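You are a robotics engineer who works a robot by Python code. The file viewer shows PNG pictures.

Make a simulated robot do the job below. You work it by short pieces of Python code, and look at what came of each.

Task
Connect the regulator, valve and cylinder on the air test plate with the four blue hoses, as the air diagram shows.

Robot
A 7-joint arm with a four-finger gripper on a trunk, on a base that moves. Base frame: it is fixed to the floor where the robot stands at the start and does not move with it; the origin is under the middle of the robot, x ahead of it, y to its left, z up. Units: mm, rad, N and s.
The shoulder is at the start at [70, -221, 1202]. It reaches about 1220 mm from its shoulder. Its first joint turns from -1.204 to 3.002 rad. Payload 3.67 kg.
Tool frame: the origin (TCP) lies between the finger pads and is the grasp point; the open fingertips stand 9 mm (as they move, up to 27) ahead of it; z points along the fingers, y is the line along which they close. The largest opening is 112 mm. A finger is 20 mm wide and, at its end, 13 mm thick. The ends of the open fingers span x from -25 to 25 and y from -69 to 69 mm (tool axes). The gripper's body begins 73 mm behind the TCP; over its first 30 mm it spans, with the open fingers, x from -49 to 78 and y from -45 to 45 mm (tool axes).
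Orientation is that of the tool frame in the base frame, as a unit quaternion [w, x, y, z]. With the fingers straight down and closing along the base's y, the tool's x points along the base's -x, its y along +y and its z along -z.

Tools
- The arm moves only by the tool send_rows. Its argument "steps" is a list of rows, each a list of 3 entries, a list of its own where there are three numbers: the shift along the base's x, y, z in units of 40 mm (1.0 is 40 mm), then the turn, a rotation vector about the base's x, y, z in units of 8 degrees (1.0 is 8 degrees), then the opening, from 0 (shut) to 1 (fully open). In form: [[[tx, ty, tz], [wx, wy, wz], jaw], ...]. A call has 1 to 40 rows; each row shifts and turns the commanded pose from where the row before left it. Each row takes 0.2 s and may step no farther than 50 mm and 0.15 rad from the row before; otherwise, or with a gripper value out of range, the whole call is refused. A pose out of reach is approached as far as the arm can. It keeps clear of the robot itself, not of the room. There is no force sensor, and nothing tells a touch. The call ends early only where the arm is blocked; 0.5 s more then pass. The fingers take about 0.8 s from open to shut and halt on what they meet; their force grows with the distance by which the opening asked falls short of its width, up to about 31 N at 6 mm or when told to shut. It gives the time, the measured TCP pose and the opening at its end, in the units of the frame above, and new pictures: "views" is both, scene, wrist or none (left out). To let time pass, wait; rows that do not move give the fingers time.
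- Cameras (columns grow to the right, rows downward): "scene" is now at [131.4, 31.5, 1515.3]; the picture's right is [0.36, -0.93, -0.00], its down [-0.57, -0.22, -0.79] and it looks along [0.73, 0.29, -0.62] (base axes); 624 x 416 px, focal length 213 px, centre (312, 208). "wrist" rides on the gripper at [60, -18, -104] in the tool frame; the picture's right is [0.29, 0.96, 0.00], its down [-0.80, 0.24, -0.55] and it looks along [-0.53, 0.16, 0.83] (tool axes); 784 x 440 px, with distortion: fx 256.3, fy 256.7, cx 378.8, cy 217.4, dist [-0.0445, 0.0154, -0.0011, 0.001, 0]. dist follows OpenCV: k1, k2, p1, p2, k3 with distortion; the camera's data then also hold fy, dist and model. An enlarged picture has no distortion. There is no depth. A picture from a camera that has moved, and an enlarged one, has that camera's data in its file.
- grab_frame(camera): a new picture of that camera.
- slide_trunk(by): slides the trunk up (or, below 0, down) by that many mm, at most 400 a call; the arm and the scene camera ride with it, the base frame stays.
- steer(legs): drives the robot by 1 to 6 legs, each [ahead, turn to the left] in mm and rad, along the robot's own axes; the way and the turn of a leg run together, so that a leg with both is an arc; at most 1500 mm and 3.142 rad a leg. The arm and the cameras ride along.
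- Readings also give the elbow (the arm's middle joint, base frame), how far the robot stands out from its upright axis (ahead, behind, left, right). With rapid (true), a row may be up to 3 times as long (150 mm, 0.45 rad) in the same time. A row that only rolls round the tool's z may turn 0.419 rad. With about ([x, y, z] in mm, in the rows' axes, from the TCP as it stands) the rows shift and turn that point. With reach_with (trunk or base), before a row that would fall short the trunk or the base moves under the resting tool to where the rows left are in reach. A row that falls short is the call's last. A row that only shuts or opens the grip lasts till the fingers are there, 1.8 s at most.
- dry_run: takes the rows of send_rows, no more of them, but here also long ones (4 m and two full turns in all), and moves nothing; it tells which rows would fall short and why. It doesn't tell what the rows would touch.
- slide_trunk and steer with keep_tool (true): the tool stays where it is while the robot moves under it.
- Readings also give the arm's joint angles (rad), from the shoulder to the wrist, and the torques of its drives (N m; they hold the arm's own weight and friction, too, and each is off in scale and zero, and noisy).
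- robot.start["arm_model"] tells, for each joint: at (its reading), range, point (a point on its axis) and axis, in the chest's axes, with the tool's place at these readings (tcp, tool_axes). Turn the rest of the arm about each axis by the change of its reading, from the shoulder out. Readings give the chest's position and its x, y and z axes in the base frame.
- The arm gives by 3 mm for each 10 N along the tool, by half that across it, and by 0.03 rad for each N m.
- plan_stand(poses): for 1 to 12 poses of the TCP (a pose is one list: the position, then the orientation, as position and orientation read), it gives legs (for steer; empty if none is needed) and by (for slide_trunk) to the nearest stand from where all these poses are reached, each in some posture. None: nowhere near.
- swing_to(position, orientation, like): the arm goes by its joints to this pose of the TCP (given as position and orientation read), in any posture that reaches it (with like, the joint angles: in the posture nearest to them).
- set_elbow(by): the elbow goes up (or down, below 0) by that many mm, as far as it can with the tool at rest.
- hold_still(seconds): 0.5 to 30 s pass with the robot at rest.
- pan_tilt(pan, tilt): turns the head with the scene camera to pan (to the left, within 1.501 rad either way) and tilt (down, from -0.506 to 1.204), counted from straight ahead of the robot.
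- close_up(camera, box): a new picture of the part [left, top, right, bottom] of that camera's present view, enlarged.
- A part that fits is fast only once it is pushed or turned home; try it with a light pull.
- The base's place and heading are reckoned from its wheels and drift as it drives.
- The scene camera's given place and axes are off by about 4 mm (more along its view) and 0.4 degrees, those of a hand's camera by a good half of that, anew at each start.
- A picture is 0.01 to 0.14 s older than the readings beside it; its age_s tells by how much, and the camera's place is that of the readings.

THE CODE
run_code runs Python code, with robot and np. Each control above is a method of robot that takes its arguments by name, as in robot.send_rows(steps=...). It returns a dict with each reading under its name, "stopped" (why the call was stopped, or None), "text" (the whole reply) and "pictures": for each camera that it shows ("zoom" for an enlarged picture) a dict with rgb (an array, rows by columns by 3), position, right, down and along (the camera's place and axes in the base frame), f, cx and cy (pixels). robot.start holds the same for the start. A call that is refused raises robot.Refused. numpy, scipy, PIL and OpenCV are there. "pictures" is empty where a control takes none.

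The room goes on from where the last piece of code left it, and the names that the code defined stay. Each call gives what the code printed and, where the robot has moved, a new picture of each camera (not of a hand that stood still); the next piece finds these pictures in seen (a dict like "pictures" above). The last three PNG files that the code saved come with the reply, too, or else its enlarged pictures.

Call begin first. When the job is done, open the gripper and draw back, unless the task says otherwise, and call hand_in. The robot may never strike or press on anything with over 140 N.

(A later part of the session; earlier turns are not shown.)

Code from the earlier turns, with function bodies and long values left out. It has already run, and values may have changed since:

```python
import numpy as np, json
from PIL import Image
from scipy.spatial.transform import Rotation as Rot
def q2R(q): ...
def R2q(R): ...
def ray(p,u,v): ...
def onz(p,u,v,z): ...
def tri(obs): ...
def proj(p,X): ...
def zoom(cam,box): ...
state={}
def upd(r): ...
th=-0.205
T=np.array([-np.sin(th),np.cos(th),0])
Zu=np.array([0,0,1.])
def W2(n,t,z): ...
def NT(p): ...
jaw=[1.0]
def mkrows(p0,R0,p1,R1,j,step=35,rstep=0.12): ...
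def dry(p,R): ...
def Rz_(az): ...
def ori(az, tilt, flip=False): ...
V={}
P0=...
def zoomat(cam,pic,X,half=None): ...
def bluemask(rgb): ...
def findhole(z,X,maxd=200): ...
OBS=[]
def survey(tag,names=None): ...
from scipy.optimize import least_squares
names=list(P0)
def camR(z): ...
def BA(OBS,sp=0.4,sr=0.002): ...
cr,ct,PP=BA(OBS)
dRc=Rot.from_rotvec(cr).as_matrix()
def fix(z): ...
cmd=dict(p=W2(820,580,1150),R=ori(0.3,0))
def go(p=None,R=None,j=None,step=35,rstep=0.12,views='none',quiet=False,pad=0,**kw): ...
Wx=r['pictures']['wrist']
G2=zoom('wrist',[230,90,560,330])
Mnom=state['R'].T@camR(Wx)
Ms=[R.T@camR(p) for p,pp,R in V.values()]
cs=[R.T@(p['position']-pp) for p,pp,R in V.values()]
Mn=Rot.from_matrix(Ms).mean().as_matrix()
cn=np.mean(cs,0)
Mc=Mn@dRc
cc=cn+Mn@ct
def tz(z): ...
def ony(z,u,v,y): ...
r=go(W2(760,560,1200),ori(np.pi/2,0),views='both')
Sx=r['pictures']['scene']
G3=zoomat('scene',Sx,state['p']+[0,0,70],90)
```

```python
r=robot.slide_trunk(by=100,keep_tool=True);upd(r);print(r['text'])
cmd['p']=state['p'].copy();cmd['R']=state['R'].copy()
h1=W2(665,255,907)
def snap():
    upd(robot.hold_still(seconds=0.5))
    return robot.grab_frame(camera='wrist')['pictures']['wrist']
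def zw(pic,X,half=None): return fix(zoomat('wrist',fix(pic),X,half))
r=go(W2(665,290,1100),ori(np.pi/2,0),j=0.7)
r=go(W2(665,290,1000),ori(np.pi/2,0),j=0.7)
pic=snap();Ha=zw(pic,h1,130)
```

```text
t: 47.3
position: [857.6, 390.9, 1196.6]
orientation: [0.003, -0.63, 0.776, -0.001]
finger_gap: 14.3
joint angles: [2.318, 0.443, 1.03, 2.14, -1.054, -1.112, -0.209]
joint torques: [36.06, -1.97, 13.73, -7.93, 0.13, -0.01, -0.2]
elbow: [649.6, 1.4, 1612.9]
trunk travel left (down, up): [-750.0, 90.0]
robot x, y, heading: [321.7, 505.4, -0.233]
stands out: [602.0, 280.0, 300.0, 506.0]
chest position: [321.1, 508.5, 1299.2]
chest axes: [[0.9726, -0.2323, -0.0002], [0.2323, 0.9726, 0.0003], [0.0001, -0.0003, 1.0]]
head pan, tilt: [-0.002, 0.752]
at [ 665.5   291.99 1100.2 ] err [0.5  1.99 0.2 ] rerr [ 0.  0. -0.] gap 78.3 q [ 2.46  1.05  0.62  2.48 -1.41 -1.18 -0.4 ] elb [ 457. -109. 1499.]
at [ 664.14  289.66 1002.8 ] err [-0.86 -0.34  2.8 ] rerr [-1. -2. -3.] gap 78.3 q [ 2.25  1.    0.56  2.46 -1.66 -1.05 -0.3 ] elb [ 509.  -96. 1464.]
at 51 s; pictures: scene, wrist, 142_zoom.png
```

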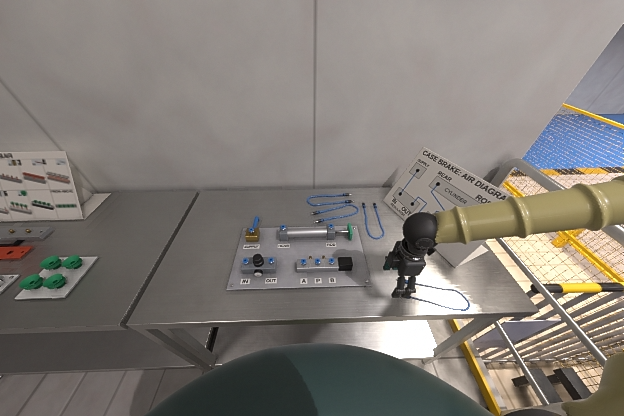

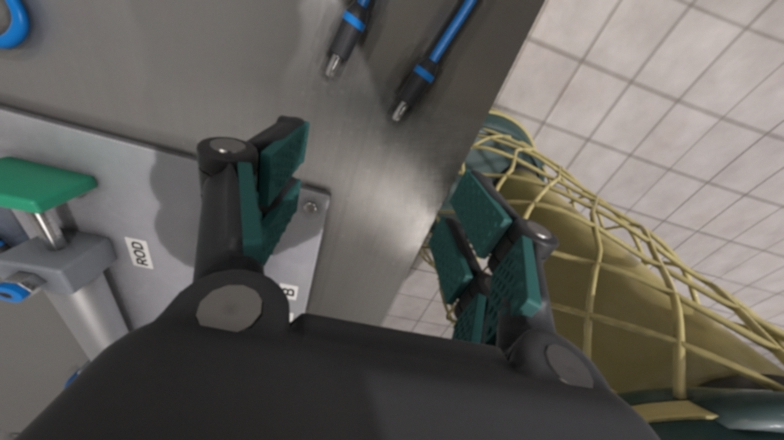

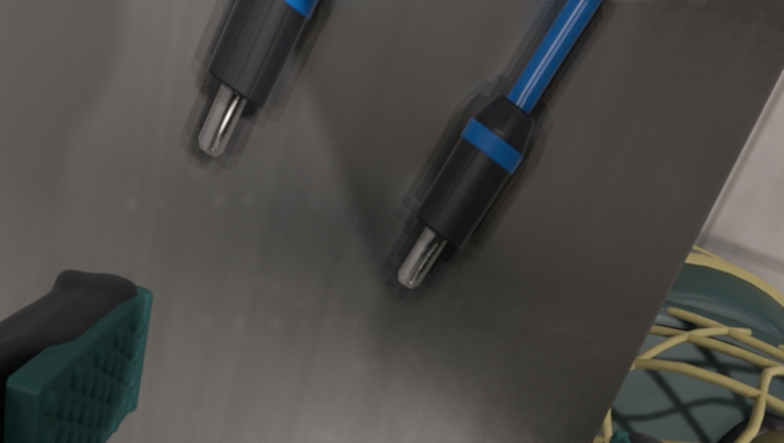

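```python
pa=onz(Ha,440,230,907);pb=onz(Ha,240,90,907);print(NT(pa),NT(pb))
r=go(W2(690,250,980),ori(np.pi/2,0),j=0.7)
pic=snap();Hb=zw(pic,pa-5*T,70)
r=go(W2(690,250,1000),ori(np.pi/2-0.9,0),j=0.7)
pic=snap();Hc=zw(pic,pa-5*T,70)
```

```text
[653.7  252.62 907.  ] [705.18 238.36 907.  ]
at [690.46 250.5  982.8 ] err [0.46 0.5  2.8 ] rerr [ 3.  0. -0.] gap 78.3 q [ 2.26  1.06  0.51  2.39 -1.67 -1.05 -0.42] elb [ 483. -110. 1446.]
at [ 690.41  250.28 1002.9 ] err [0.41 0.28 2.9 ] rerr [ 6. -4.  2.] gap 78.3 q [ 2.29  1.09  0.54  2.4  -1.63 -1.09  0.46] elb [ 475. -118. 1446.]
at 55 s; pictures: scene, wrist, 147_zoom.png, 151_zoom.png
```

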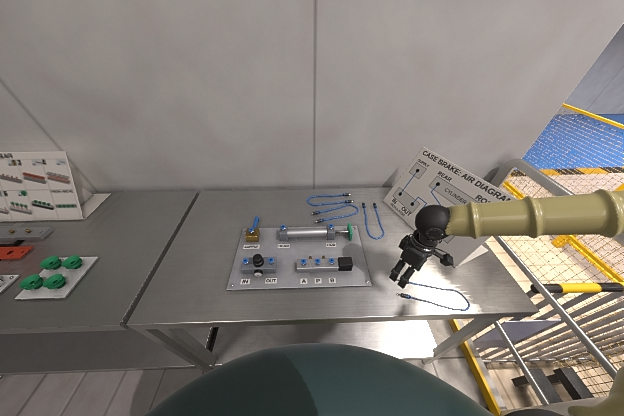

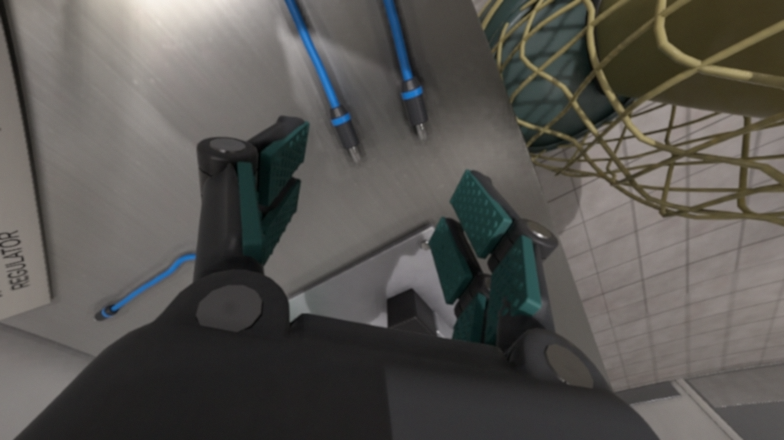

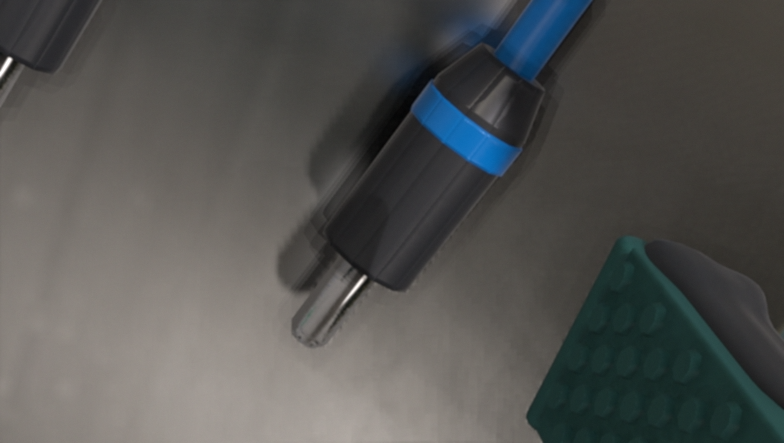

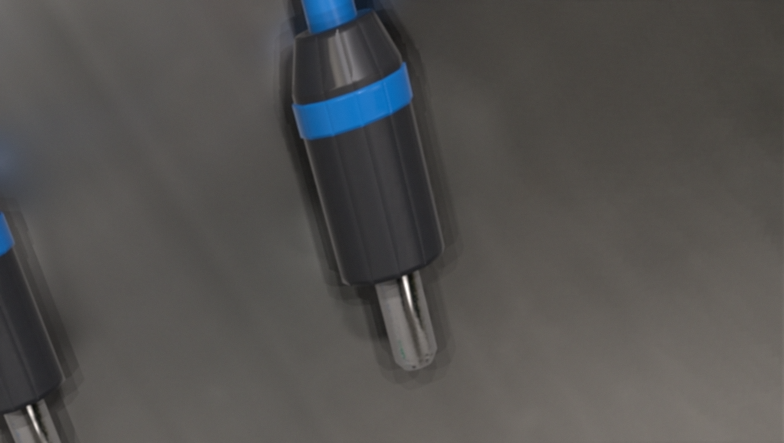

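```python
pts={}
for k,o in dict(tip=[(409,281),(309,336),(417,360)],front=[(439.5,232.5),(366.5,260),(393.5,266.5)],ring=[(492.5,146.5),(466,128.5),(352.5,101)],rear=[(516,106),(512.5,65),(335.5,23)]).items():
    X,res=tri([(z,*uv) for z,uv in zip((Ha,Hb,Hc),o)]);pts[k]=X;print(k,NT(X),res,np.linalg.norm(X-pts['tip']))
def width(z,a,b,X):
    d1=ray(z,*a)[1];d2=ray(z,*b)[1];return np.arccos(d1@d2)*np.linalg.norm(X-z['position'])
print(width(Hc,(343,283),(444,250),pts['front']),width(Hc,(297,121),(408,81),pts['ring']),width(Hc,(376,286),(422,271),pts['front']),width(Hc,(305,15),(355,5),pts['rear']),width(Hb,(326,231),(407,289),pts['front']))
S2=seen['scene']
Z4=zoom('scene',[295,180,399,250])
```

```text
tip [658.66 264.64 910.35] [1.21, 0.39, 0.91] 0.0
front [655.12 252.32 909.66] [1.22, 0.33, 0.95] 12.833891783098561
ring [649.48 232.36 908.76] [1.07, 0.3, 0.9] 33.597894818157755
rear [646.89 223.78 907.29] [0.75, 0.14, 0.65] 42.62997909096355
13.602664064810591 14.240925400312268 6.206761727725824 6.1058009148403105 13.171169449230636
at 55 s; pictures: 153_zoom.png
```

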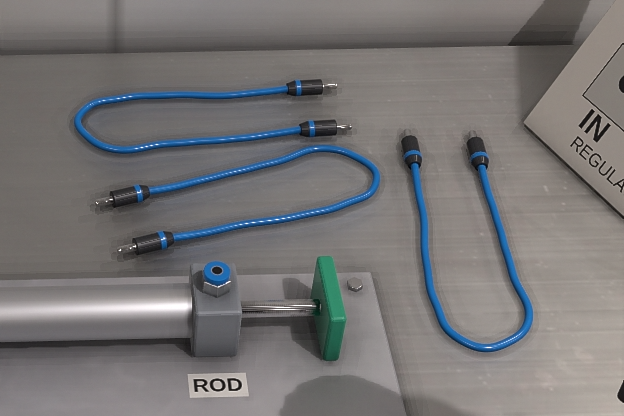

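```python
def plen(z,pts,h=905):
    P=np.array([onz(z,*p,h) for p in pts]);return np.linalg.norm(np.diff(P,axis=0),axis=1).sum(),NT(P[0]),NT(P[-1])
print(plen(Z4,[(287,90),(250,95),(200,96),(150,95),(110,99),(85,107),(77,120),(82,135),(100,145),(130,150),(170,143),(220,139),(260,136),(300,130)]))
print(plen(Z4,[(148,190),(200,181),(250,169),(290,159),(315,150),(340,151),(365,161),(377,178),(372,193),(350,203),(300,215),(250,224),(200,233),(174,237)]))
print(plen(Z4,[(415,168),(422,200),(425,240),(428,280),(438,315),(455,338),(485,348),(510,342),(527,325),(527,305),(512,275),(501,240),(493,205),(481,168)]))
print(NT(onz(S2,410,283,905)),NT(onz(S2,468,305,905)))
Z5=zoom('scene',[385,260,489,330])
```

```text
(np.float64(407.2133019510783), array([1187.48,  373.52,  905.  ]), array([1134.84,  369.77,  905.  ]))
(np.float64(397.0656205324892), array([1066.71,  501.29,  905.  ]), array([1014.37,  484.25,  905.  ]))
(np.float64(407.3160487624957), array([1085.48,  283.15,  905.  ]), array([1083.79,  229.6 ,  905.  ]))
[699.19 203.46 905.  ] [618.08  42.95 905.  ]
at 55 s; pictures: 154_zoom.png
```

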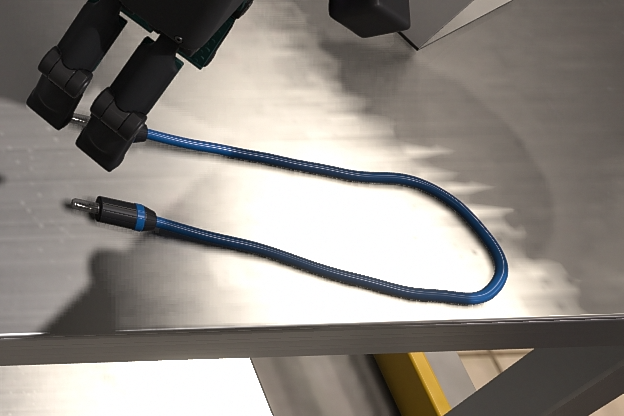

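```python
print(plen(Z5,[(158,222),(200,236),(255,249),(320,270),(380,287),(440,297),(480,297),(497,284),(500,262),(485,232),(455,202),(410,180),(350,174),(280,162),(200,148),(148,134)]))
AM=robot.start['arm_model']
def FK(q,r=None):
    r=r or state['r'];M=np.eye(3);t_=np.zeros(3);P=[]
    for i in range(7):
        pt=np.array(AM['point'][i]);ax=np.array(AM['axis'][i]);ax=ax/np.linalg.norm(ax)
        P.append(M@pt+t_);Ri=Rot.from_rotvec(ax*(q[i]-AM['at'][i])).as_matrix()
        t_=t_+M@(pt-Ri@pt);M=M@Ri
    C=np.array(r['chest axes']).T;c=np.array(r['chest position'])
    return C@(M@np.array(AM['tcp'])+t_)+c,C@M@np.array(AM['tool_axes']).T,[C@p+c for p in P]
p_,R_,_=FK(state['q']);print(p_-state['p'],np.abs(R_-state['R']).max())
lo,hi=np.array(AM['range']).T
def IK(p,R,q0,r=None,w=1.0):
    def f(q):
        pp,RR,_=FK(q,r);return np.r_[(pp-p),Rot.from_matrix(RR@R.T).as_rotvec()*300,w*(q-q0)]
    s=least_squares(f,np.clip(q0,lo+.02,hi-.02),bounds=(lo+.01,hi-.01));return s.x,np.linalg.norm(s.fun[:6]),FK(s.x,r)[2]
def Rins(az):return ori(az,np.pi/2,True)
for k,az in [('REAR',0),('B',0),('A',0),('OUT',0),('IN',0),('IN',-.4),('ROD',.78),('SUP',-.78)]:
    R=Rins(az);p=PP[k]-21*R[:,2]+27*Zu
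    q,e,P=IK(p,R,np.array([2.2,0.8,0.6,2.2,-2.2,-1.2,-1.]))
    print(k,az,q,round(e,1),NT(P[3]).round(),NT(P[5]).round())
    print('   ',robot.plan_stand(poses=[list(p)+R2q(R)])['text'])
```

```text
(np.float64(397.41980904327613), array([648.69, 218.47, 905.  ]), array([700.95, 204.9 , 905.  ]))
[-0.17 -0.01  0.28] 0.001846137865113485
REAR 0 [ 1.86 -0.18  0.59  2.02 -2.85 -1.84 -0.46] 0.0 [ 771.  436. 1419.] [ 677.  656. 1000.]
    legs: []
by: 0.0
B 0 [ 1.93 -0.39  0.22  2.41 -2.67 -2.    0.16] 24.9 [ 738.  531. 1436.] [ 539.  480. 1001.]
    legs: []
by: 0.0
A 0 [ 1.93 -0.39  0.43  2.32 -2.61 -2.   -0.04] 22.1 [ 735.  538. 1437.] [538. 576. 999.]
    legs: []
by: 0.0
OUT 0 [ 1.88 -0.39  0.63  2.17 -2.61 -2.   -0.29] 20.0 [ 737.  544. 1419.] [ 543.  687. 1002.]
    legs: []
by: 0.0
IN 0 [ 1.79 -0.39  0.76  2.02 -2.67 -2.   -0.5 ] 23.8 [ 744.  547. 1379.] [ 546.  773. 1003.]
    legs: []
by: 0.0
IN -0.4 [ 1.8  -0.39  0.86  1.89 -2.31 -2.   -0.46] 70.6 [ 742.  550. 1385.] [ 582.  837. 1034.]
    legs: []
by: 0.0
ROD 0.78 [ 0.34  0.87  2.4   2.1  -2.85 -0.11 -2.57] 0.0 [404. -46. 978.] [ 745.  293. 1000.]
    legs: []
by: 0.0
SUP -0.78 [ 1.69 -0.39  0.84  1.44 -2.2  -2.   -0.63] 59.8 [ 748.  549. 1336.] [ 756.  913. 1020.]
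    legs: [[0.0, -1.571], [-75.0, 0.0], [0.0, 1.571]]
by: 0.0
at 55 s; pictures: scene, wrist
```

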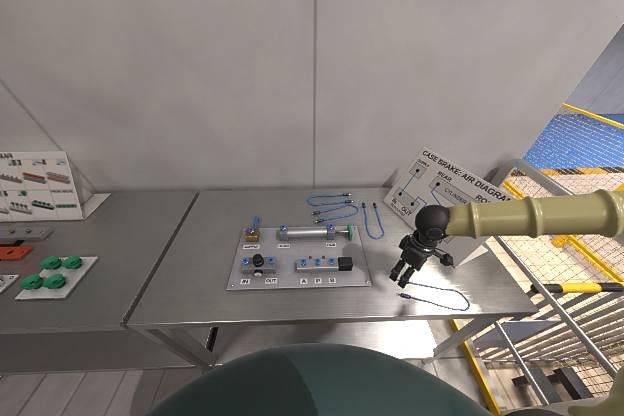

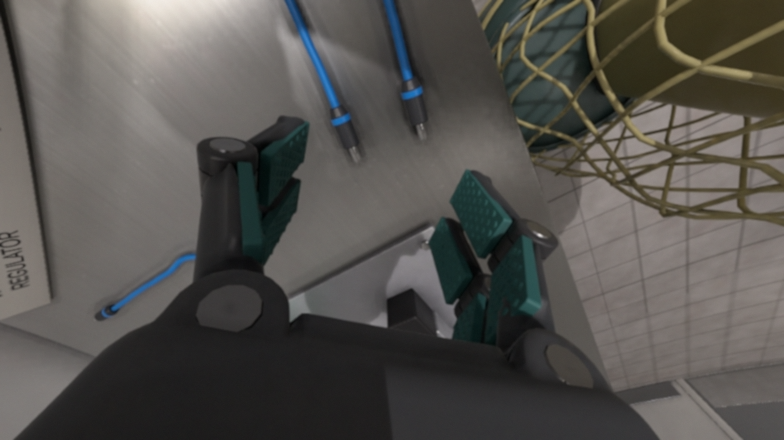

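```python
def stand(n,t,z,h=0):
    C=Rz_(th+h);return {'chest axes':C.T.tolist(),'chest position':W2(n,t,z)}
def IKm(p,R,q0,r):
    mid=(lo+hi)/2
    def f(q):
        pp,RR,P=FK(q,r);m=np.minimum(q-lo,hi-q)
        return np.r_[(pp-p),Rot.from_matrix(RR@R.T).as_rotvec()*300,6*np.maximum(0,0.6-m),0.3*(q-q0),0.05*max(0,1200-P[3][2])]
    s=least_squares(f,np.clip(q0,lo+.02,hi-.02),bounds=(lo+.01,hi-.01),max_nfev=40);q=s.x
    return q,np.linalg.norm(s.fun[:6]),np.minimum(q-lo,hi-q).min()
tasks=[(k,PP[k]-21*Rins(az)[:,2]+27*Zu,Rins(az),np.array([2.2,0.6,0.6,1.8,-2.2,-1.2,-.6])) for k,az in [('REAR',0),('B',0),('A',0),('OUT',0),('IN',0),('ROD',.7),('SUP',-.6)]]
tasks+=[('pk',W2(850,400,930),ori(2.0,0),np.array([2.2,0.6,0.6,1.8,-1,-1,-.6])),('pk2',W2(800,900,930),ori(2.5,0),np.array([2.2,0.6,0.6,1.8,-1,-1,-.6]))]
for n_ in(-50,50,130):
  for t_ in(700,850):
    for z_ in(1100,1250):
        st=stand(n_,t_,z_);o=[]
        for k,p,R,q0 in tasks:
            q,e,m=IKm(p,R,q0,st);o.append(f'{k}:{m:.2f}' if e<2 else f'{k}:X')
        print(n_,t_,z_,*o)
```

```text
-50 700 1100 REAR:0.01 B:X A:X OUT:0.04 IN:0.14 ROD:0.06 SUP:0.22 pk:0.78 pk2:0.42
-50 700 1250 REAR:0.01 B:X A:0.01 OUT:0.03 IN:0.10 ROD:0.06 SUP:0.16 pk:0.95 pk2:0.43
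-50 850 1100 REAR:X B:X A:X OUT:X IN:0.01 ROD:0.52 SUP:0.37 pk:0.74 pk2:0.60
-50 850 1250 REAR:X B:X A:X OUT:X IN:0.01 ROD:0.52 SUP:0.30 pk:0.94 pk2:0.60
50 700 1100 REAR:0.01 B:X A:0.01 OUT:0.12 IN:0.23 ROD:0.41 SUP:0.21 pk:0.78 pk2:0.52
50 700 1250 REAR:0.01 B:X A:0.01 OUT:0.11 IN:0.10 ROD:0.01 SUP:0.16 pk:0.89 pk2:0.52
50 850 1100 REAR:X B:X A:X OUT:X IN:0.02 ROD:0.39 SUP:0.35 pk:0.72 pk2:0.67
50 850 1250 REAR:X B:X A:X OUT:0.01 IN:0.04 ROD:0.40 SUP:0.28 pk:0.91 pk2:0.65
130 700 1100 REAR:0.02 B:X A:X OUT:0.06 IN:0.18 ROD:0.01 SUP:0.14 pk:0.65 pk2:0.54
130 700 1250 REAR:0.02 B:0.01 A:0.07 OUT:0.07 IN:0.04 ROD:0.19 SUP:0.11 pk:0.67 pk2:0.55
130 850 1100 REAR:X B:X A:X OUT:X IN:0.01 ROD:0.31 SUP:0.30 pk:0.60 pk2:0.66
130 850 1250 REAR:X B:X A:X OUT:0.03 IN:0.08 ROD:0.32 SUP:0.22 pk:0.76 pk2:0.68
at 55 s; pictures: none, as the robot has not moved
```

```python
tasks=[(k,PP[k]-21*Rins(az)[:,2]+27*Zu,Rins(az),np.array([2.2,0.4,0.6,1.8,0,1.0,-2.2])) for k,az in [('REAR',0),('B',0),('A',0),('OUT',0),('IN',0),('ROD',.7),('SUP',-.6)]]
for n_,t_,z_ in [(212,560,1300),(100,700,1250),(0,700,1250),(0,800,1250),(0,800,1100),(-100,800,1150)]:
        st=stand(n_,t_,z_);print(n_,t_,z_)
        for k,p,R,q0 in tasks:
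            q,e,m=IKm(p,R,q0,st);print('  ',k,q,round(e,1),round(m,2),NT(FK(q,st)[2][3]).round())
```

```text
212 560 1300
   REAR [ 2.04 -0.39  0.34  2.11  0.43  1.71 -2.99] 83.0 0.01 [ 722.  548. 1484.]
   B [ 1.93 -0.39  0.21  2.43  0.5   2.   -2.95] 26.6 0.01 [ 742.  544. 1435.]
   A [ 1.94 -0.39  0.39  2.36  0.56  2.   -2.99] 47.5 0.01 [ 737.  550. 1440.]
   OUT [ 1.93 -0.39  0.55  2.27  0.59  2.   -2.99] 103.8 0.01 [ 736.  555. 1439.]
   IN [ 1.92 -0.39  0.65  2.19  0.59  1.97 -2.99] 152.6 0.01 [ 736.  557. 1433.]
   ROD [ 1.96 -0.23 -0.22  2.15 -0.57  1.88 -2.99] 0.1 0.01 [ 765.  452. 1458.]
   SUP [ 1.83 -0.39  0.71  1.78  1.04  1.99 -2.99] 183.0 0.01 [ 745.  559. 1393.]
100 700 1250
   REAR [ 2.13 -0.39  0.08  2.04  0.35  1.47 -2.99] 16.1 0.01 [ 595.  680. 1474.]
   B [ 2.   -0.32 -0.18  2.37  0.22  1.88 -2.77] 0.1 0.08 [ 636.  638. 1422.]
   A [ 2.06 -0.39  0.05  2.35  0.38  1.82 -2.89] 0.1 0.01 [ 610.  678. 1445.]
   OUT [ 2.11 -0.39  0.27  2.28  0.46  1.78 -2.99] 31.0 0.01 [ 597.  686. 1465.]
   IN [ 2.12 -0.39  0.39  2.22  0.48  1.74 -2.99] 74.7 0.01 [ 593.  690. 1469.]
   ROD [ 2.05  0.06 -0.3   1.91 -0.87  1.65 -2.88] 0.1 0.13 [ 646.  435. 1457.]
   SUP [ 2.04 -0.39  0.4   1.84  0.94  1.61 -2.99] 149.1 0.01 [ 609.  690. 1436.]
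0 700 1250
   REAR [ 2.08 -0.39 -0.01  1.81  0.32  1.29 -2.99] 15.7 0.01 [ 508.  677. 1451.]
   B [ 2.03 -0.3  -0.19  2.18  0.17  1.66 -2.82] 0.1 0.11 [ 533.  624. 1440.]
   A [ 2.08 -0.39 -0.02  2.16  0.32  1.61 -2.91] 0.1 0.01 [ 508.  674. 1453.]
   OUT [ 2.12 -0.39  0.16  2.1   0.38  1.57 -2.99] 32.3 0.01 [ 497.  682. 1468.]
   IN [ 2.12 -0.39  0.27  2.04  0.38  1.53 -2.99] 73.7 0.01 [ 494.  686. 1471.]
   ROD [ 1.99  0.05 -0.29  1.66 -0.83  1.53 -2.73] 0.1 0.27 [ 558.  443. 1428.]
   SUP [ 2.02 -0.39  0.26  1.67  0.81  1.4  -2.99] 169.6 0.01 [ 515.  686. 1425.]
0 800 1250
   REAR [ 2.05 -0.35 -0.14  1.85  0.25  1.32 -2.91] 0.1 0.05 [ 521.  752. 1446.]
   B [ 1.98 -0.19 -0.36  2.16  0.02  1.71 -2.73] 0.1 0.21 [ 554.  665. 1424.]
   A [ 2.03 -0.3  -0.19  2.18  0.17  1.66 -2.82] 0.1 0.11 [ 533.  723. 1440.]
   OUT [ 2.1  -0.39  0.    2.14  0.34  1.58 -2.94] 0.1 0.01 [ 504.  777. 1460.]
   IN [ 2.12 -0.39  0.15  2.1   0.38  1.57 -2.99] 27.7 0.01 [ 498.  782. 1468.]
   ROD [ 1.96  0.17 -0.36  1.57 -0.94  1.56 -2.67] 0.0 0.34 [ 555.  480. 1413.]
   SUP [ 2.03 -0.39  0.14  1.72  0.82  1.35 -2.99] 128.0 0.01 [ 514.  782. 1432.]
0 800 1100
   REAR [ 2.33 -0.36 -0.12  1.96  0.19  1.15 -2.88] 0.1 0.04 [ 448.  757. 1412.]
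   B [ 2.32 -0.18 -0.36  2.29 -0.11  1.53 -2.75] 0.1 0.22 [ 471.  661. 1423.]
   A [ 2.37 -0.28 -0.16  2.31  0.07  1.48 -2.84] 0.1 0.12 [ 445.  716. 1435.]
   OUT [ 2.44 -0.37  0.07  2.27  0.29  1.39 -2.95] 0.1 0.03 [ 410.  769. 1446.]
   IN [ 2.46 -0.39  0.21  2.22  0.38  1.35 -2.99] 24.1 0.01 [ 397.  784. 1450.]
   ROD [ 2.22  0.16 -0.38  1.68 -1.03  1.47 -2.57] 0.0 0.43 [ 497.  481. 1383.]
   SUP [ 2.31 -0.39  0.16  1.86  0.78  1.2  -2.99] 140.6 0.01 [ 448.  782. 1396.]
-100 800 1150
   REAR [ 2.14 -0.37 -0.22  1.67  0.21  1.04 -2.86] 0.1 0.03 [ 401.  759. 1381.]
   B [ 2.17 -0.19 -0.36  2.03 -0.05  1.41 -2.74] 0.1 0.22 [ 413.  662. 1411.]
   A [ 2.22 -0.28 -0.2   2.05  0.1   1.37 -2.83] 0.1 0.12 [ 392.  714. 1423.]
   OUT [ 2.27 -0.38 -0.04  2.02  0.28  1.29 -2.94] 0.1 0.02 [ 364.  771. 1431.]
   IN [ 2.28 -0.39  0.09  1.97  0.33  1.26 -2.99] 25.2 0.01 [ 356.  780. 1436.]
   ROD [ 2.03  0.16 -0.34  1.36 -0.98  1.39 -2.46] 0.0 0.54 [ 444.  482. 1344.]
   SUP [ 2.13 -0.39  0.02  1.59  0.71  1.06 -2.99] 150.7 0.01 [ 396.  778. 1375.]
at 55 s; pictures: none, as the robot has not moved
```

```python
PL=[('REAR',0),('B',0),('A',0),('OUT',0),('IN',0),('ROD',.7),('SUP',-.6)]
def test(st,q0,PL=PL):
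    for k,az in PL:
        R=Rins(az);p=PP[k]-21*R[:,2]+27*Zu
        q,e,m=IKm(p,R,np.array(q0),st);print('  ',k,az,q,round(e,1),round(m,2),NT(FK(q,st)[2][3]).round())
for s_ in [(212,560,1300),(50,700,1200)]:
    print(s_);test(stand(*s_),[2.0,0.8,0.9,1.9,0.5,1.0,2.0])
for s_ in [(200,1250,1250,-0.9),(100,1100,1250,-0.6)]:
    print(s_);test(stand(*s_),[2.2,0.6,0.6,1.8,-2.2,-1.2,-.6])
```

```text
(212, 560, 1300)
   REAR 0 [ 1.4   0.28  1.08  2.04 -0.3   1.86  1.98] 0.1 0.15 [ 780.  228. 1195.]
   B 0 [ 1.29  0.62  0.9   2.42 -0.67  2.    1.91] 0.3 0.01 [ 698.   61. 1154.]
   A 0 [ 1.09  0.47  1.15  2.32 -0.7   2.    1.71] 0.9 0.01 [ 700.  134. 1066.]
   OUT 0 [ 1.    0.25  1.29  2.17 -0.69  2.    1.58] 1.2 0.01 [ 707.  242. 1014.]
   IN 0 [ 0.97  0.08  1.33  2.02 -0.67  2.    1.55] 1.2 0.01 [707. 331. 999.]
   ROD 0.7 [ 1.55  0.96  0.89  2.15 -1.08  0.82  2.39] 0.0 0.36 [ 604.  -70. 1270.]
   SUP -0.6 [ 0.71 -0.16  1.82  1.46 -1.    2.    1.35] 0.7 0.01 [621. 455. 922.]
(50, 700, 1200)
   REAR 0 [ 1.61  0.56  1.11  1.96 -0.21  1.44  1.99] 0.0 0.55 [ 577.  229. 1200.]
   B 0 [ 1.64  1.    0.92  2.34 -0.47  1.43  2.02] 0.0 0.18 [ 427.   58. 1200.]
   A 0 [ 1.62  0.75  0.97  2.31 -0.36  1.63  2.01] 0.1 0.2 [ 521.  145. 1197.]
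   OUT 0 [ 1.6   0.49  1.03  2.22 -0.22  1.77  2.01] 0.1 0.23 [ 594.  262. 1197.]
   IN 0 [ 1.6   0.29  1.06  2.12 -0.12  1.84  2.03] 0.1 0.16 [ 627.  359. 1198.]
   ROD 0.7 [ 1.59  1.1   1.15  1.84 -1.52  0.4   2.99] 1.1 0.01 [ 386.   31. 1190.]
   SUP -0.6 [ 1.88 -0.19  0.72  1.52  0.79  1.82  2.43] 0.1 0.19 [ 611.  599. 1328.]
(200, 1250, 1250, -0.9)
   REAR 0 [ 0.93  0.38  1.99  1.54 -2.85 -0.15 -2.46] 1.4 0.01 [197. 638. 968.]
   B 0 [ 1.44  0.69  1.23  1.49 -1.81  0.43 -2.99] 0.4 0.01 [  93.  541. 1183.]
   A 0 [ 0.9   0.68  1.97  1.7  -2.58 -0.01 -2.64] 1.3 0.28 [ 45. 603. 997.]
   OUT 0 [ 0.71  0.59  2.12  1.89 -2.85 -0.23 -2.53] 1.7 0.01 [ 56. 653. 922.]
   IN 0 [ 0.54  0.46  2.24  2.01 -2.85 -0.39 -2.72] 2.2 0.01 [ 75. 724. 850.]
   ROD 0.7 [ 1.37  0.01  0.86  0.16 -2.43  1.44 -1.87] 23.1 0.12 [ 404.  677. 1125.]
   SUP -0.6 [ 2.   -0.39  0.53  1.7  -2.85 -1.38 -0.4 ] 9.1 0.01 [ 515.  844. 1419.]
(100, 1100, 1250, -0.6)
   REAR 0 [ 0.58  0.25  2.49  1.67 -2.85 -0.42 -2.89] 2.3 0.01 [224. 619. 840.]
   B 0 [ 0.62  0.77  2.35  1.77 -2.85 -0.16 -2.48] 1.6 0.01 [ 46. 455. 945.]
   A 0 [ 0.46  0.6   2.49  1.91 -2.85 -0.34 -2.67] 2.1 0.01 [ 61. 524. 868.]
   OUT 0 [ 0.35  0.38  2.56  2.01 -2.85 -0.49 -2.89] 13.1 0.01 [ 94. 622. 800.]
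   IN 0 [ 2.17 -0.39  0.41  2.09 -2.85 -1.5  -0.15] 107.5 0.01 [ 491.  821. 1492.]
   ROD 0.7 [ 1.58  0.4   0.82  0.88 -2.26  1.07 -2.2 ] 0.0 0.6 [ 336.  455. 1232.]
   SUP -0.6 [ 1.92 -0.3   0.58  1.64 -2.71 -1.49 -0.53] 0.1 0.1 [ 519.  753. 1391.]
at 55 s; pictures: none, as the robot has not moved
```

```python
tasks=[(k,PP[k]-21*Rins(az)[:,2]+27*Zu,Rins(az),np.array([1.9,0.6,0.9,1.9,0,1.3,2.0])) for k,az in PL]
tasks+=[('pk',W2(850,400,930),ori(-2.0,0),np.array([2.,0.6,0.6,1.8,1.8,1,0])),('pk2',W2(800,900,930),ori(2.5,0),np.array([2.,0.6,0.6,1.8,1.8,1,1])),('h1',W2(660,250,930),ori(1.35,0),np.array([2.,0.6,0.6,1.8,1.8,1,2.6])),('h4',W2(1040,510,930),ori(1.3,0),np.array([2.,0.6,0.6,1.8,1.8,1,2.6]))]
for n_ in(-60,30):
  for t_ in(650,750,850):
    for z_ in(1100,1200):
        st=stand(n_,t_,z_);o=[]
        for k,p,R,q0 in tasks:
            q,e,m=IKm(p,R,q0,st);o.append(f'{k}:{m:.2f}' if e<2 else f'{k}:X')
        print(n_,t_,z_,*o)
st=stand(0,700,1150)
for k,p,R,q0 in tasks:
    q,e,m=IKm(p,R,q0,st);print('  ',k,q,round(e,1),round(m,2),NT(FK(q,st)[2][3]).round())
```

```text
-60 650 1100 REAR:0.75 B:0.34 A:0.38 OUT:0.46 IN:0.43 ROD:X SUP:0.23 pk:0.75 pk2:0.30 h1:0.60 h4:X
-60 650 1200 REAR:0.73 B:0.41 A:0.45 OUT:0.42 IN:0.38 ROD:X SUP:0.25 pk:0.83 pk2:0.31 h1:0.60 h4:X
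-60 750 1100 REAR:0.73 B:0.34 A:0.34 OUT:0.40 IN:0.46 ROD:X SUP:0.34 pk:0.71 pk2:0.50 h1:0.63 h4:X
-60 750 1200 REAR:0.79 B:0.41 A:0.41 OUT:0.47 IN:0.43 ROD:X SUP:0.30 pk:0.83 pk2:0.49 h1:0.73 h4:X
-60 850 1100 REAR:0.70 B:0.38 A:0.34 OUT:0.36 IN:0.40 ROD:0.73 SUP:0.42 pk:0.69 pk2:0.60 h1:0.62 h4:X
-60 850 1200 REAR:0.76 B:0.46 A:0.41 OUT:0.43 IN:0.47 ROD:X SUP:0.35 pk:0.81 pk2:0.60 h1:0.73 h4:X
30 650 1100 REAR:0.58 B:0.14 A:0.19 OUT:0.29 IN:0.26 ROD:0.12 SUP:0.18 pk:0.80 pk2:0.40 h1:0.48 h4:0.63
30 650 1200 REAR:0.56 B:0.22 A:0.27 OUT:0.23 IN:0.19 ROD:0.15 SUP:0.16 pk:0.90 pk2:0.40 h1:0.48 h4:0.63
30 750 1100 REAR:0.50 B:0.14 A:0.14 OUT:0.21 IN:0.30 ROD:X SUP:0.28 pk:0.75 pk2:0.57 h1:0.55 h4:0.63
30 750 1200 REAR:0.57 B:0.22 A:0.22 OUT:0.29 IN:0.24 ROD:X SUP:0.18 pk:0.90 pk2:0.54 h1:0.58 h4:0.71
30 850 1100 REAR:0.47 B:0.19 A:0.14 OUT:0.16 IN:0.20 ROD:X SUP:0.33 pk:0.73 pk2:0.61 h1:0.42 h4:0.62
30 850 1200 REAR:0.53 B:0.27 A:0.22 OUT:0.23 IN:0.28 ROD:X SUP:0.26 pk:0.87 pk2:0.60 h1:0.61 h4:0.72
   REAR [ 1.78  0.5   1.    1.88 -0.08  1.35  2.08] 0.0 0.63 [ 535.  255. 1227.]
   B [ 1.89  0.91  0.78  2.28 -0.33  1.38  2.11] 0.0 0.23 [ 400.   84. 1232.]
   A [ 1.74  0.74  0.97  2.26 -0.24  1.53  2.02] 0.0 0.26 [ 471.  150. 1199.]
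   OUT [ 1.71  0.5   1.05  2.17 -0.11  1.66  2.02] 0.0 0.34 [ 540.  259. 1199.]
   IN [ 1.7   0.31  1.08  2.07 -0.02  1.73  2.03] 0.1 0.28 [ 573.  351. 1200.]
   ROD [ 1.47  1.07  1.41  1.76 -1.52  0.23  2.99] 8.9 0.01 [ 349.   40. 1117.]
   SUP [ 1.9  -0.15  0.77  1.43  0.75  1.75  2.31] 0.1 0.25 [ 561.  582. 1289.]
   pk [ 2.05  0.67  0.8   1.49  2.01  1.18 -0.55] 0.0 0.83 [ 459.  177. 1321.]
   pk2 [1.79 0.06 1.24 1.29 1.88 1.34 1.8 ] 0.0 0.46 [ 581.  483. 1252.]
   h1 [2.36 1.12 0.58 1.92 1.79 1.23 2.4 ] 0.0 0.59 [ 265.   20. 1302.]
   h4 [1.76 0.22 0.94 0.65 2.16 1.38 2.15] 0.0 0.62 [ 579.  393. 1223.]
at 55 s; pictures: none, as the robot has not moved
```

```python
go(W2(690,250,1150));go(W2(760,560,1280),ori(0.3,0))
r=robot.pan_tilt(pan=1.5,tilt=0.8);A1=r['pictures']['scene']['rgb']
r=robot.pan_tilt(pan=-1.5,tilt=0.8);A2=r['pictures']['scene']['rgb']
Image.fromarray(np.hstack([A1,A2])).save('m.png')
r=robot.pan_tilt(pan=0,tilt=0.65)
```

```text
at [ 690.93  251.21 1151.7 ] err [0.93 1.21 1.7 ] rerr [0. 4. 4.] gap 78.3 q [ 2.56  1.14  0.65  2.4  -1.31 -1.32  0.34] elb [ 416. -126. 1480.]
at [ 759.91  560.02 1282.4 ] err [-0.09  0.02  2.4 ] rerr [ 0. -2. -1.] gap 78.3 q [ 2.47  0.42  1.02  2.08 -0.86 -1.16  0.94] elb [ 584.  146. 1671.]
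at 67 s; pictures: scene, wrist, m.png
```

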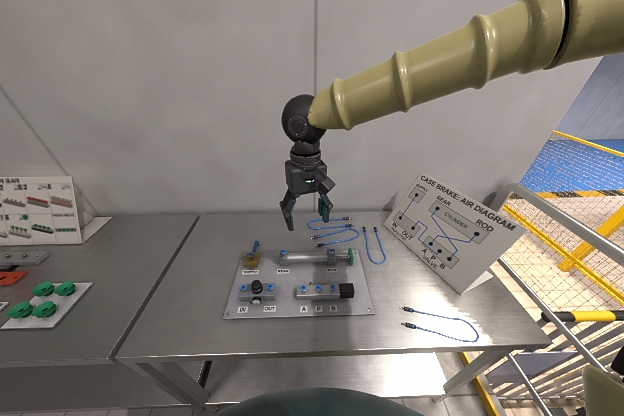

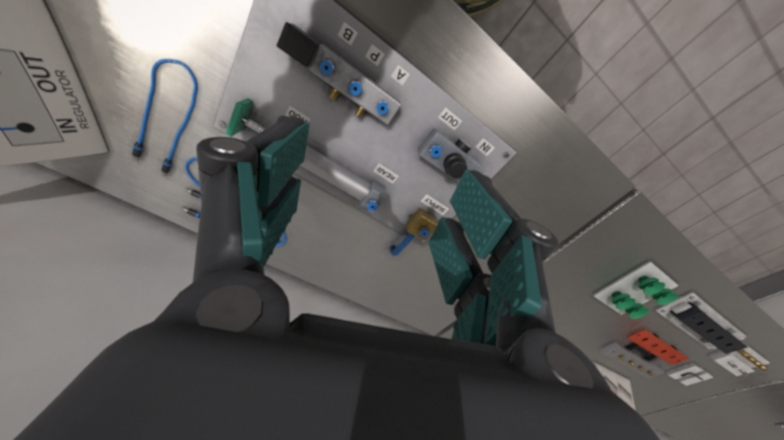

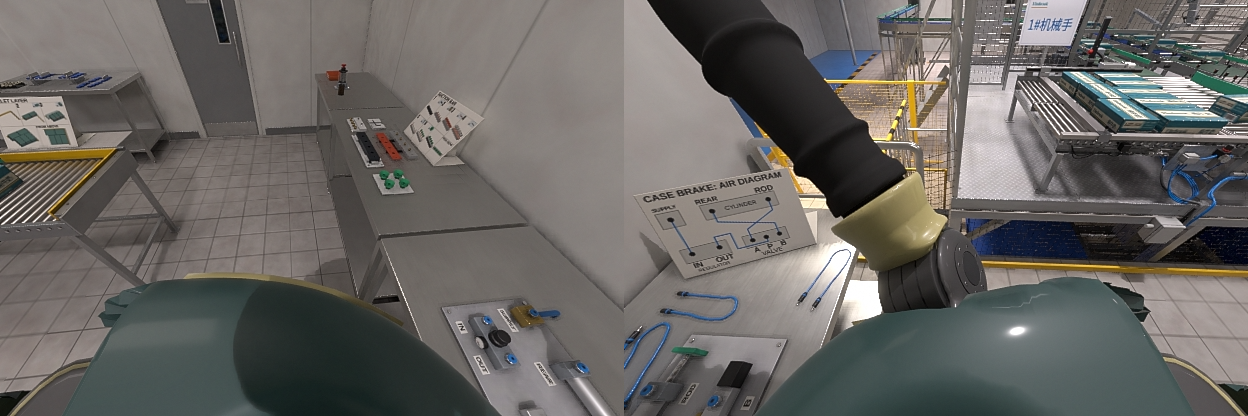

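```python
def sync():
    cmd['p']=state['p'].copy();cmd['R']=state['R'].copy()
r=upd(robot.steer(legs=[[0,-0.556],[-285,0],[0,0.584]]));sync()
print(r['text'])
print(NT(list(r['robot x, y, heading'][:2])+[0]),NT(state['p']))
r=upd(robot.slide_trunk(by=-80,keep_tool=True));sync()
p=W2(700,560,1230);R=ori(np.pi*0.75,0)
q,e,m=IKm(p,R,np.array([2.,0.6,0.8,1.8,1.8,1.2,1.6]),state['r']);print(q,e,m,state['q'])
for s in np.linspace(0,1,11):
    pp,RR,P=FK(state['q']*(1-s)+q*s);print(NT(pp).round(),NT(P[3]).round())
```

```text
t: 72.2
position: [658.1, 605.5, 1284.0]
orientation: [0.0, -0.061, 0.998, 0.003]
finger_gap: 78.3
joint angles: [2.471, 0.424, 1.014, 2.073, -0.857, -1.164, 0.929]
joint torques: [33.75, -1.11, 12.53, -11.33, 0.04, 0.04, -0.08]
elbow: [409.0, 230.4, 1668.2]
trunk travel left (down, up): [-749.0, 91.0]
robot x, y, heading: [116.4, 705.8, -0.207]
stands out: [608.0, 280.0, 300.0, 497.0]
chest position: [115.6, 707.0, 1301.2]
chest axes: [[0.9778, -0.2098, 0.0001], [0.2098, 0.9778, 0.0007], [-0.0002, -0.0007, 1.0]]
head pan, tilt: [0.0, 0.648]
[-29.72 714.72   0.  ] [ 521.06  726.79 1284.  ]
[2.32 0.62 0.98 1.73 2.15 1.41 1.66] 0.00017841629919920725 0.5996128948991315 [ 2.53  0.44  1.07  1.99 -0.77 -1.29  0.88]
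[ 520.  727. 1284.] [ 328.  298. 1610.]
[ 511.  797. 1301.] [ 334.  289. 1601.]
[ 531.  853. 1345.] [ 339.  280. 1591.]
[ 582.  881. 1397.] [ 345.  272. 1581.]
[ 656.  874. 1436.] [ 350.  263. 1572.]
[ 735.  834. 1447.] [ 354.  254. 1562.]
[ 797.  771. 1423.] [ 358.  246. 1552.]
[ 827.  701. 1372.] [ 362.  238. 1541.]
[ 817.  637. 1310.] [ 366.  229. 1531.]
[ 770.  589. 1257.] [ 369.  221. 1520.]
[ 700.  560. 1230.] [ 371.  213. 1510.]
at 74 s; pictures: scene, wrist
```

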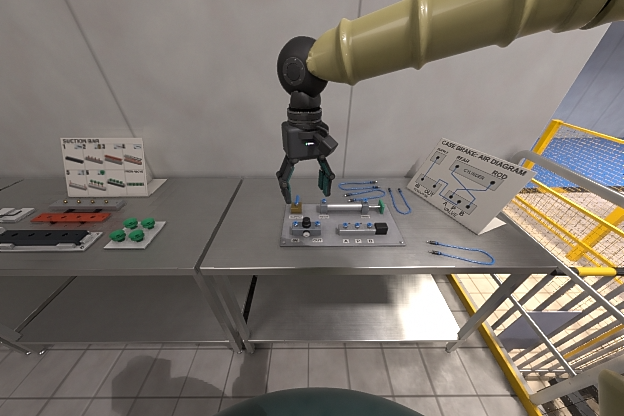

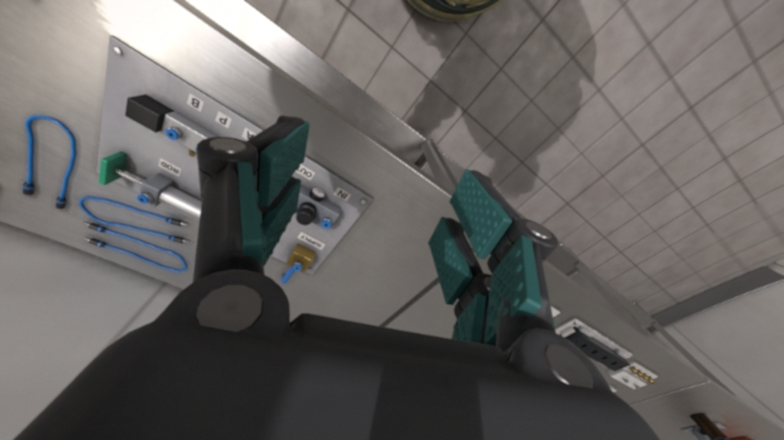

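```python
def swingq(q):
    pp,RR,_=FK(q);r=upd(robot.swing_to(position=pp.tolist(),orientation=R2q(RR),like=[float(a) for a in q]));cmd['p']=pp;cmd['R']=RR
    print('sw',r['stopped'],NT(state['p']),state['q']);return r
q0=state['q'].copy()
for s in (0.33,0.66,1.0): swingq(q0*(1-s)+q*s)
go(W2(800,620,1130),ori(np.pi*0.75,0),j=1.0)
```

```text
sw None [ 601.51  881.71 1411.9 ] [ 2.47  0.5   1.04  1.91  0.21 -0.41  1.12]
sw None [ 820.27  731.5  1393.9 ] [2.4  0.56 1.01 1.82 1.15 0.48 1.4 ]
sw None [ 699.43  562.05 1231.5 ] [2.33 0.62 0.98 1.74 2.15 1.41 1.66]
at [ 800.9   619.81 1128.5 ] err [ 0.9  -0.19 -1.5 ] rerr [-1. -2.  0.] gap 112.1 q [2.12 0.44 0.97 1.5  2.1  1.31 1.61] elb [ 459.  297. 1458.]
at 83 s; pictures: scene, wrist
```

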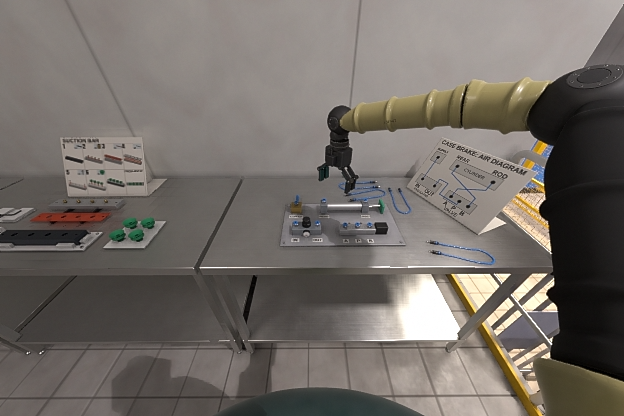

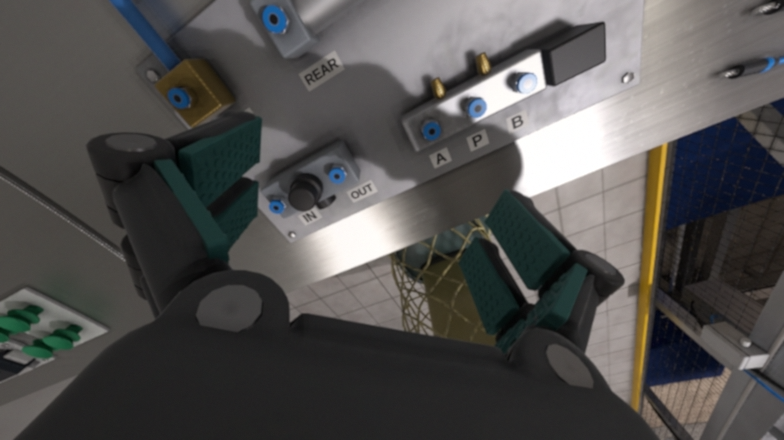

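```python
PORT0={k:v.copy() for k,v in PP.items()}
OBS1=list(OBS);OBS=[];P0={k:v.copy() for k,v in PP.items()}
survey('m')
for o in OBS: print(o['k'],NT(onz(fix(o['z']),*o['uv'],PP[o['k']][2])-PP[o['k']]))
d=np.mean([onz(fix(o['z']),*o['uv'],PP[o['k']][2])-PP[o['k']] for o in OBS],0)
P0={k:v+d for k,v in PP.items()}
for tag,p,R in [('n',W2(800,700,1060),ori(np.pi,0)),('o',W2(780,540,1060),ori(np.pi,-0.2)),('p',W2(800,520,1060),ori(np.pi*1.4,0)),('q',W2(800,560,1070),ori(np.pi,-0.7)),('r',W2(780,700,1070),ori(np.pi,-0.9)),('s',W2(720,600,1080),ori(np.pi,-1.4))]:
    go(p,R);survey(tag)
Image.fromarray(V['s'][0]['rgb']).save('m.png')
```

```text
m ['IN', 'OUT', 'SUP', 'REAR', 'P', 'A']
IN [-0.26 -1.77  0.  ]
OUT [-0.45 -1.95  0.  ]
SUP [-0.18 -2.57  0.  ]
REAR [-0.49 -2.55  0.  ]
P [-0.87 -2.1   0.  ]
A [-0.78 -2.04  0.  ]
at [ 798.98  701.23 1059.8 ] err [-1.02  1.23 -0.2 ] rerr [ 0. -2. -1.] gap 112.1 q [1.98 0.35 1.07 1.47 2.   1.28 0.95] elb [ 501.  344. 1401.]
n ['IN', 'OUT', 'B']
at [ 779.58  539.6  1060.  ] err [-0.42 -0.4   0.  ] rerr [-4.  0. -1.] gap 112.1 q [2.09 0.65 0.97 1.74 1.77 1.14 0.96] elb [ 423.  205. 1414.]
o ['IN', 'P', 'A', 'B']
at [ 800.15  519.77 1058.5 ] err [ 0.15 -0.23 -1.5 ] rerr [ 4. -2. -2.] gap 112.1 q [ 1.97  0.64  1.09  1.55  1.9   1.35 -0.46] elb [ 443.  209. 1376.]
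p ['P', 'A', 'B']
at [ 799.71  558.69 1068.3 ] err [-0.29 -1.31 -1.7 ] rerr [6. 5. 0.] gap 112.1 q [2.03 0.72 1.03 1.95 1.09 1.01 1.41] elb [ 412.  172. 1388.]
q ['IN', 'SUP', 'REAR', 'P', 'A', 'B', 'ROD']
at [ 782.47  698.61 1070.4 ] err [ 2.47 -1.39  0.4 ] rerr [ 2.  2. -7.] gap 112.1 q [1.96 0.5  1.09 1.99 0.81 1.17 1.77] elb [ 478.  271. 1388.]
r ['IN', 'OUT', 'SUP', 'REAR', 'ROD']
at [ 722.06  599.13 1080.3 ] err [ 2.06 -0.87  0.3 ] rerr [2. 7. 3.] gap 112.1 q [1.92 0.7  0.93 2.28 0.07 1.42 2.03] elb [ 435.  179. 1344.]
s ['OUT', 'REAR', 'P', 'A', 'B', 'ROD']
at 99 s; pictures: scene, wrist, m.png
```

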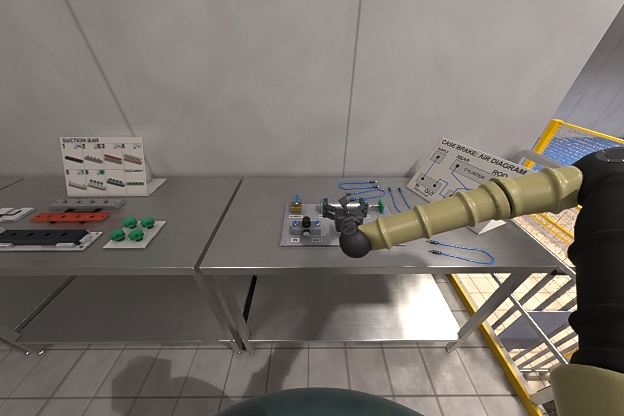

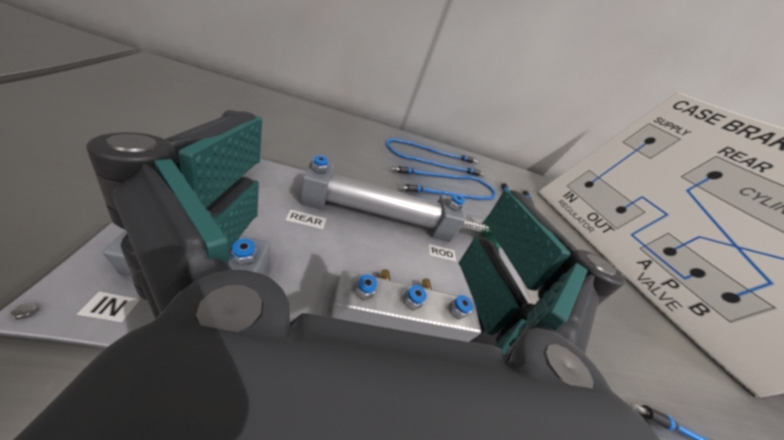

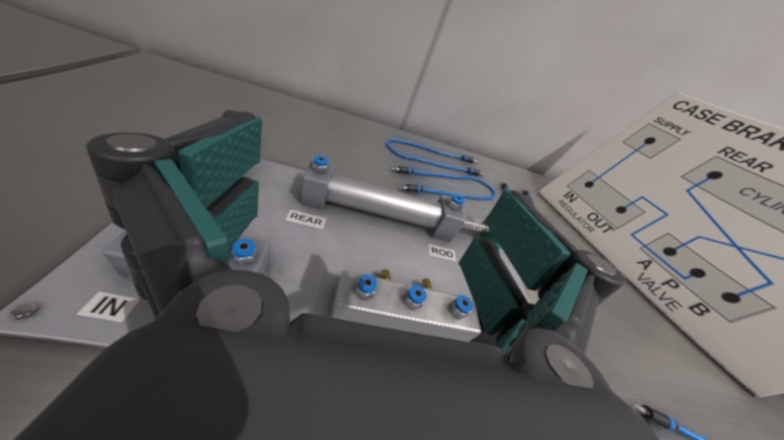

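```python
def BA2(sess,sp=0.5,sr=0.002):
    allo=[(i,o) for i,S_ in enumerate(sess) for o in S_];tags=sorted({o['tag'] for _,o in allo});n0=6+24;n1=n0+3*(len(sess)-1)
    c0=np.mean(list(PORT0.values()),0)
    Rs=[camR(o['z']) for _,o in allo]
    def ports(x,i):
        Pn=x[6:30].reshape(-1,3)
        if i==0:return Pn
        a=x[n0+3*(i-1):n0+3*i];return (Pn-c0)@Rz_(a[2]).T+c0+[a[0],a[1],0]
    def res(x):
        out=[];dr=Rot.from_rotvec(x[:3]).as_matrix();dt=x[3:6];vv=x[n1:].reshape(-1,6);Rv=Rot.from_rotvec(vv[:,:3]).as_matrix();Ps=[ports(x,i) for i in range(len(sess))]
        for (i,o),R0 in zip(allo,Rs):
            z=o['z'];j=tags.index(o['tag']);Rc=Rv[j]@R0;c=z['position']+Rc@dt+vv[j,3:];Rc=Rc@dr
            d=Rc.T@(Ps[i][names.index(o['k'])]-c)
            out+=[(z['cx']+z['f']*d[0]/d[2]-o['uv'][0])/0.7,(z['cy']+z['f']*d[1]/d[2]-o['uv'][1])/0.7]
        return np.r_[out,(vv[:,:3]/sr).ravel(),(vv[:,3:]/sp).ravel(),x[:3]/0.005,x[3:6]/3]
    x0=np.r_[np.zeros(6),np.array([PORT0[k] for k in names]).ravel(),np.zeros(3*(len(sess)-1)+6*len(tags))]
    s=least_squares(res,x0,x_scale='jac',loss='soft_l1',f_scale=2);x=s.x
    print('rms',np.sqrt(np.mean(s.fun[:2*len(allo)]**2)),'rot mrad',x[:3]*1000,'dt',x[3:6],x[n0:n1])
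    for t_,v in zip(tags,x[n1:].reshape(-1,6)):print(t_,v[:3]*1000,NT(v[3:]))
    return x[:3],x[3:6],dict(zip(names,ports(x,len(sess)-1)))
OBS2=list(OBS)
cr,ct,PP=BA2([OBS1,OBS2]);dRc=Rot.from_rotvec(cr).as_matrix()
for k in PP:print(k,NT(PP[k]))
Ms=[R.T@camR(p) for p,pp,R in V.values()];cs=np.array([R.T@(p['position']-pp) for p,pp,R in V.values()])
Mn=Rot.from_matrix(Ms).mean().as_matrix();cn=cs.mean(0);print(cn,cs.std(0));print(np.array([NT(R@(c-cn)) for c,(p,pp,R) in zip(cs,V.values())]))
Mc=Mn@dRc;cc=cn+Mn@ct;print(cc)
Image.fromarray(np.vstack([np.hstack([V[a][0]['rgb'],V[b][0]['rgb']]) for a,b in ['op','qr']])).save('m.png')
```

```text
rms 0.22691427308885329 rot mrad [ 5.39 -2.82  0.63] dt [ 1.3  -1.61  2.89] [-1.96 -2.94 -0.  ]
a [-0.98  0.5  -0.81] [-0.03 -0.85 -0.09]
b [ 1.16  0.86 -0.27] [-0.59  0.77  1.29]
c [ 0.01 -2.37  0.01] [ 0.98  0.01 -0.81]
d [ 0.17  0.35 -0.94] [-0.29  0.22 -0.84]
e [-0.13  1.23 -0.06] [-0.67  0.18  0.16]
f [-0.34  0.32 -0.58] [ 0.43  0.26 -0.74]
g [-0.34  1.02 -0.03] [-0.4  -0.15 -0.2 ]
h [-0.84 -0.38  0.09] [ 0.44 -0.39  0.96]
i [0.3  0.61 0.6 ] [-0.56 -0.14  0.37]
j [-0.07 -1.15 -0.79] [ 0.58 -0.28  0.34]
k [-0.47 -0.07  0.63] [-0.01 -0.24  0.29]
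l [ 1.28 -1.89 -2.17] [ 0.28  0.73 -0.03]
m [-0.66  0.67 -0.23] [-0.42 -0.31 -0.03]
n [ 0.67 -0.15  0.71] [0.   0.34 0.01]
o [1.37 1.14 0.81] [-0.39 -0.12  0.25]
p [ 1.46 -0.49  0.68] [ 0.04  0.48 -0.05]
q [-1.41  0.26 -0.63] [ 0.06 -0.73 -0.21]
r [-0.6  -0.62 -0.46] [0.1  0.23 0.47]
s [-0.68  0.45 -0.21] [ 0.63  0.03 -1.35]
IN [774.04 777.86 960.38]
OUT [773.13 687.87 960.41]
SUP [919.03 781.37 960.38]
REAR [917.69 652.42 973.47]
P [766.46 523.01 955.42]
A [766.96 572.98 955.43]
B [765.97 473.03 955.37]
ROD [915.84 460.52 973.37]
[  60.63  -18.54 -104.57] [1.45 1.16 0.76]
[[-0.2   0.76  0.18]
 [ 0.58 -0.93 -1.64]
 [ 0.43 -1.12  0.63]
 [ 2.19  0.59  1.27]
 [ 2.21 -1.15  0.64]
 [ 0.2  -0.24  0.98]
 [ 2.06  0.71  0.82]
 [ 1.39 -0.08 -0.72]
 [ 0.14  0.67  0.7 ]
 [ 0.74 -0.12 -0.28]
 [ 0.1   1.05  0.12]
 [ 0.69 -1.8  -1.03]
 [ 1.95  0.52  0.61]
 [ 2.3  -2.01  0.56]
 [ 1.35 -0.28  0.15]
 [ 1.96 -1.03  0.77]
 [ 1.73  0.78  2.1 ]
 [ 1.09 -0.06  0.84]
 [ 1.67 -1.69  1.77]]
[  60.76  -17.22 -101.27]
at 99 s; pictures: m.png
```

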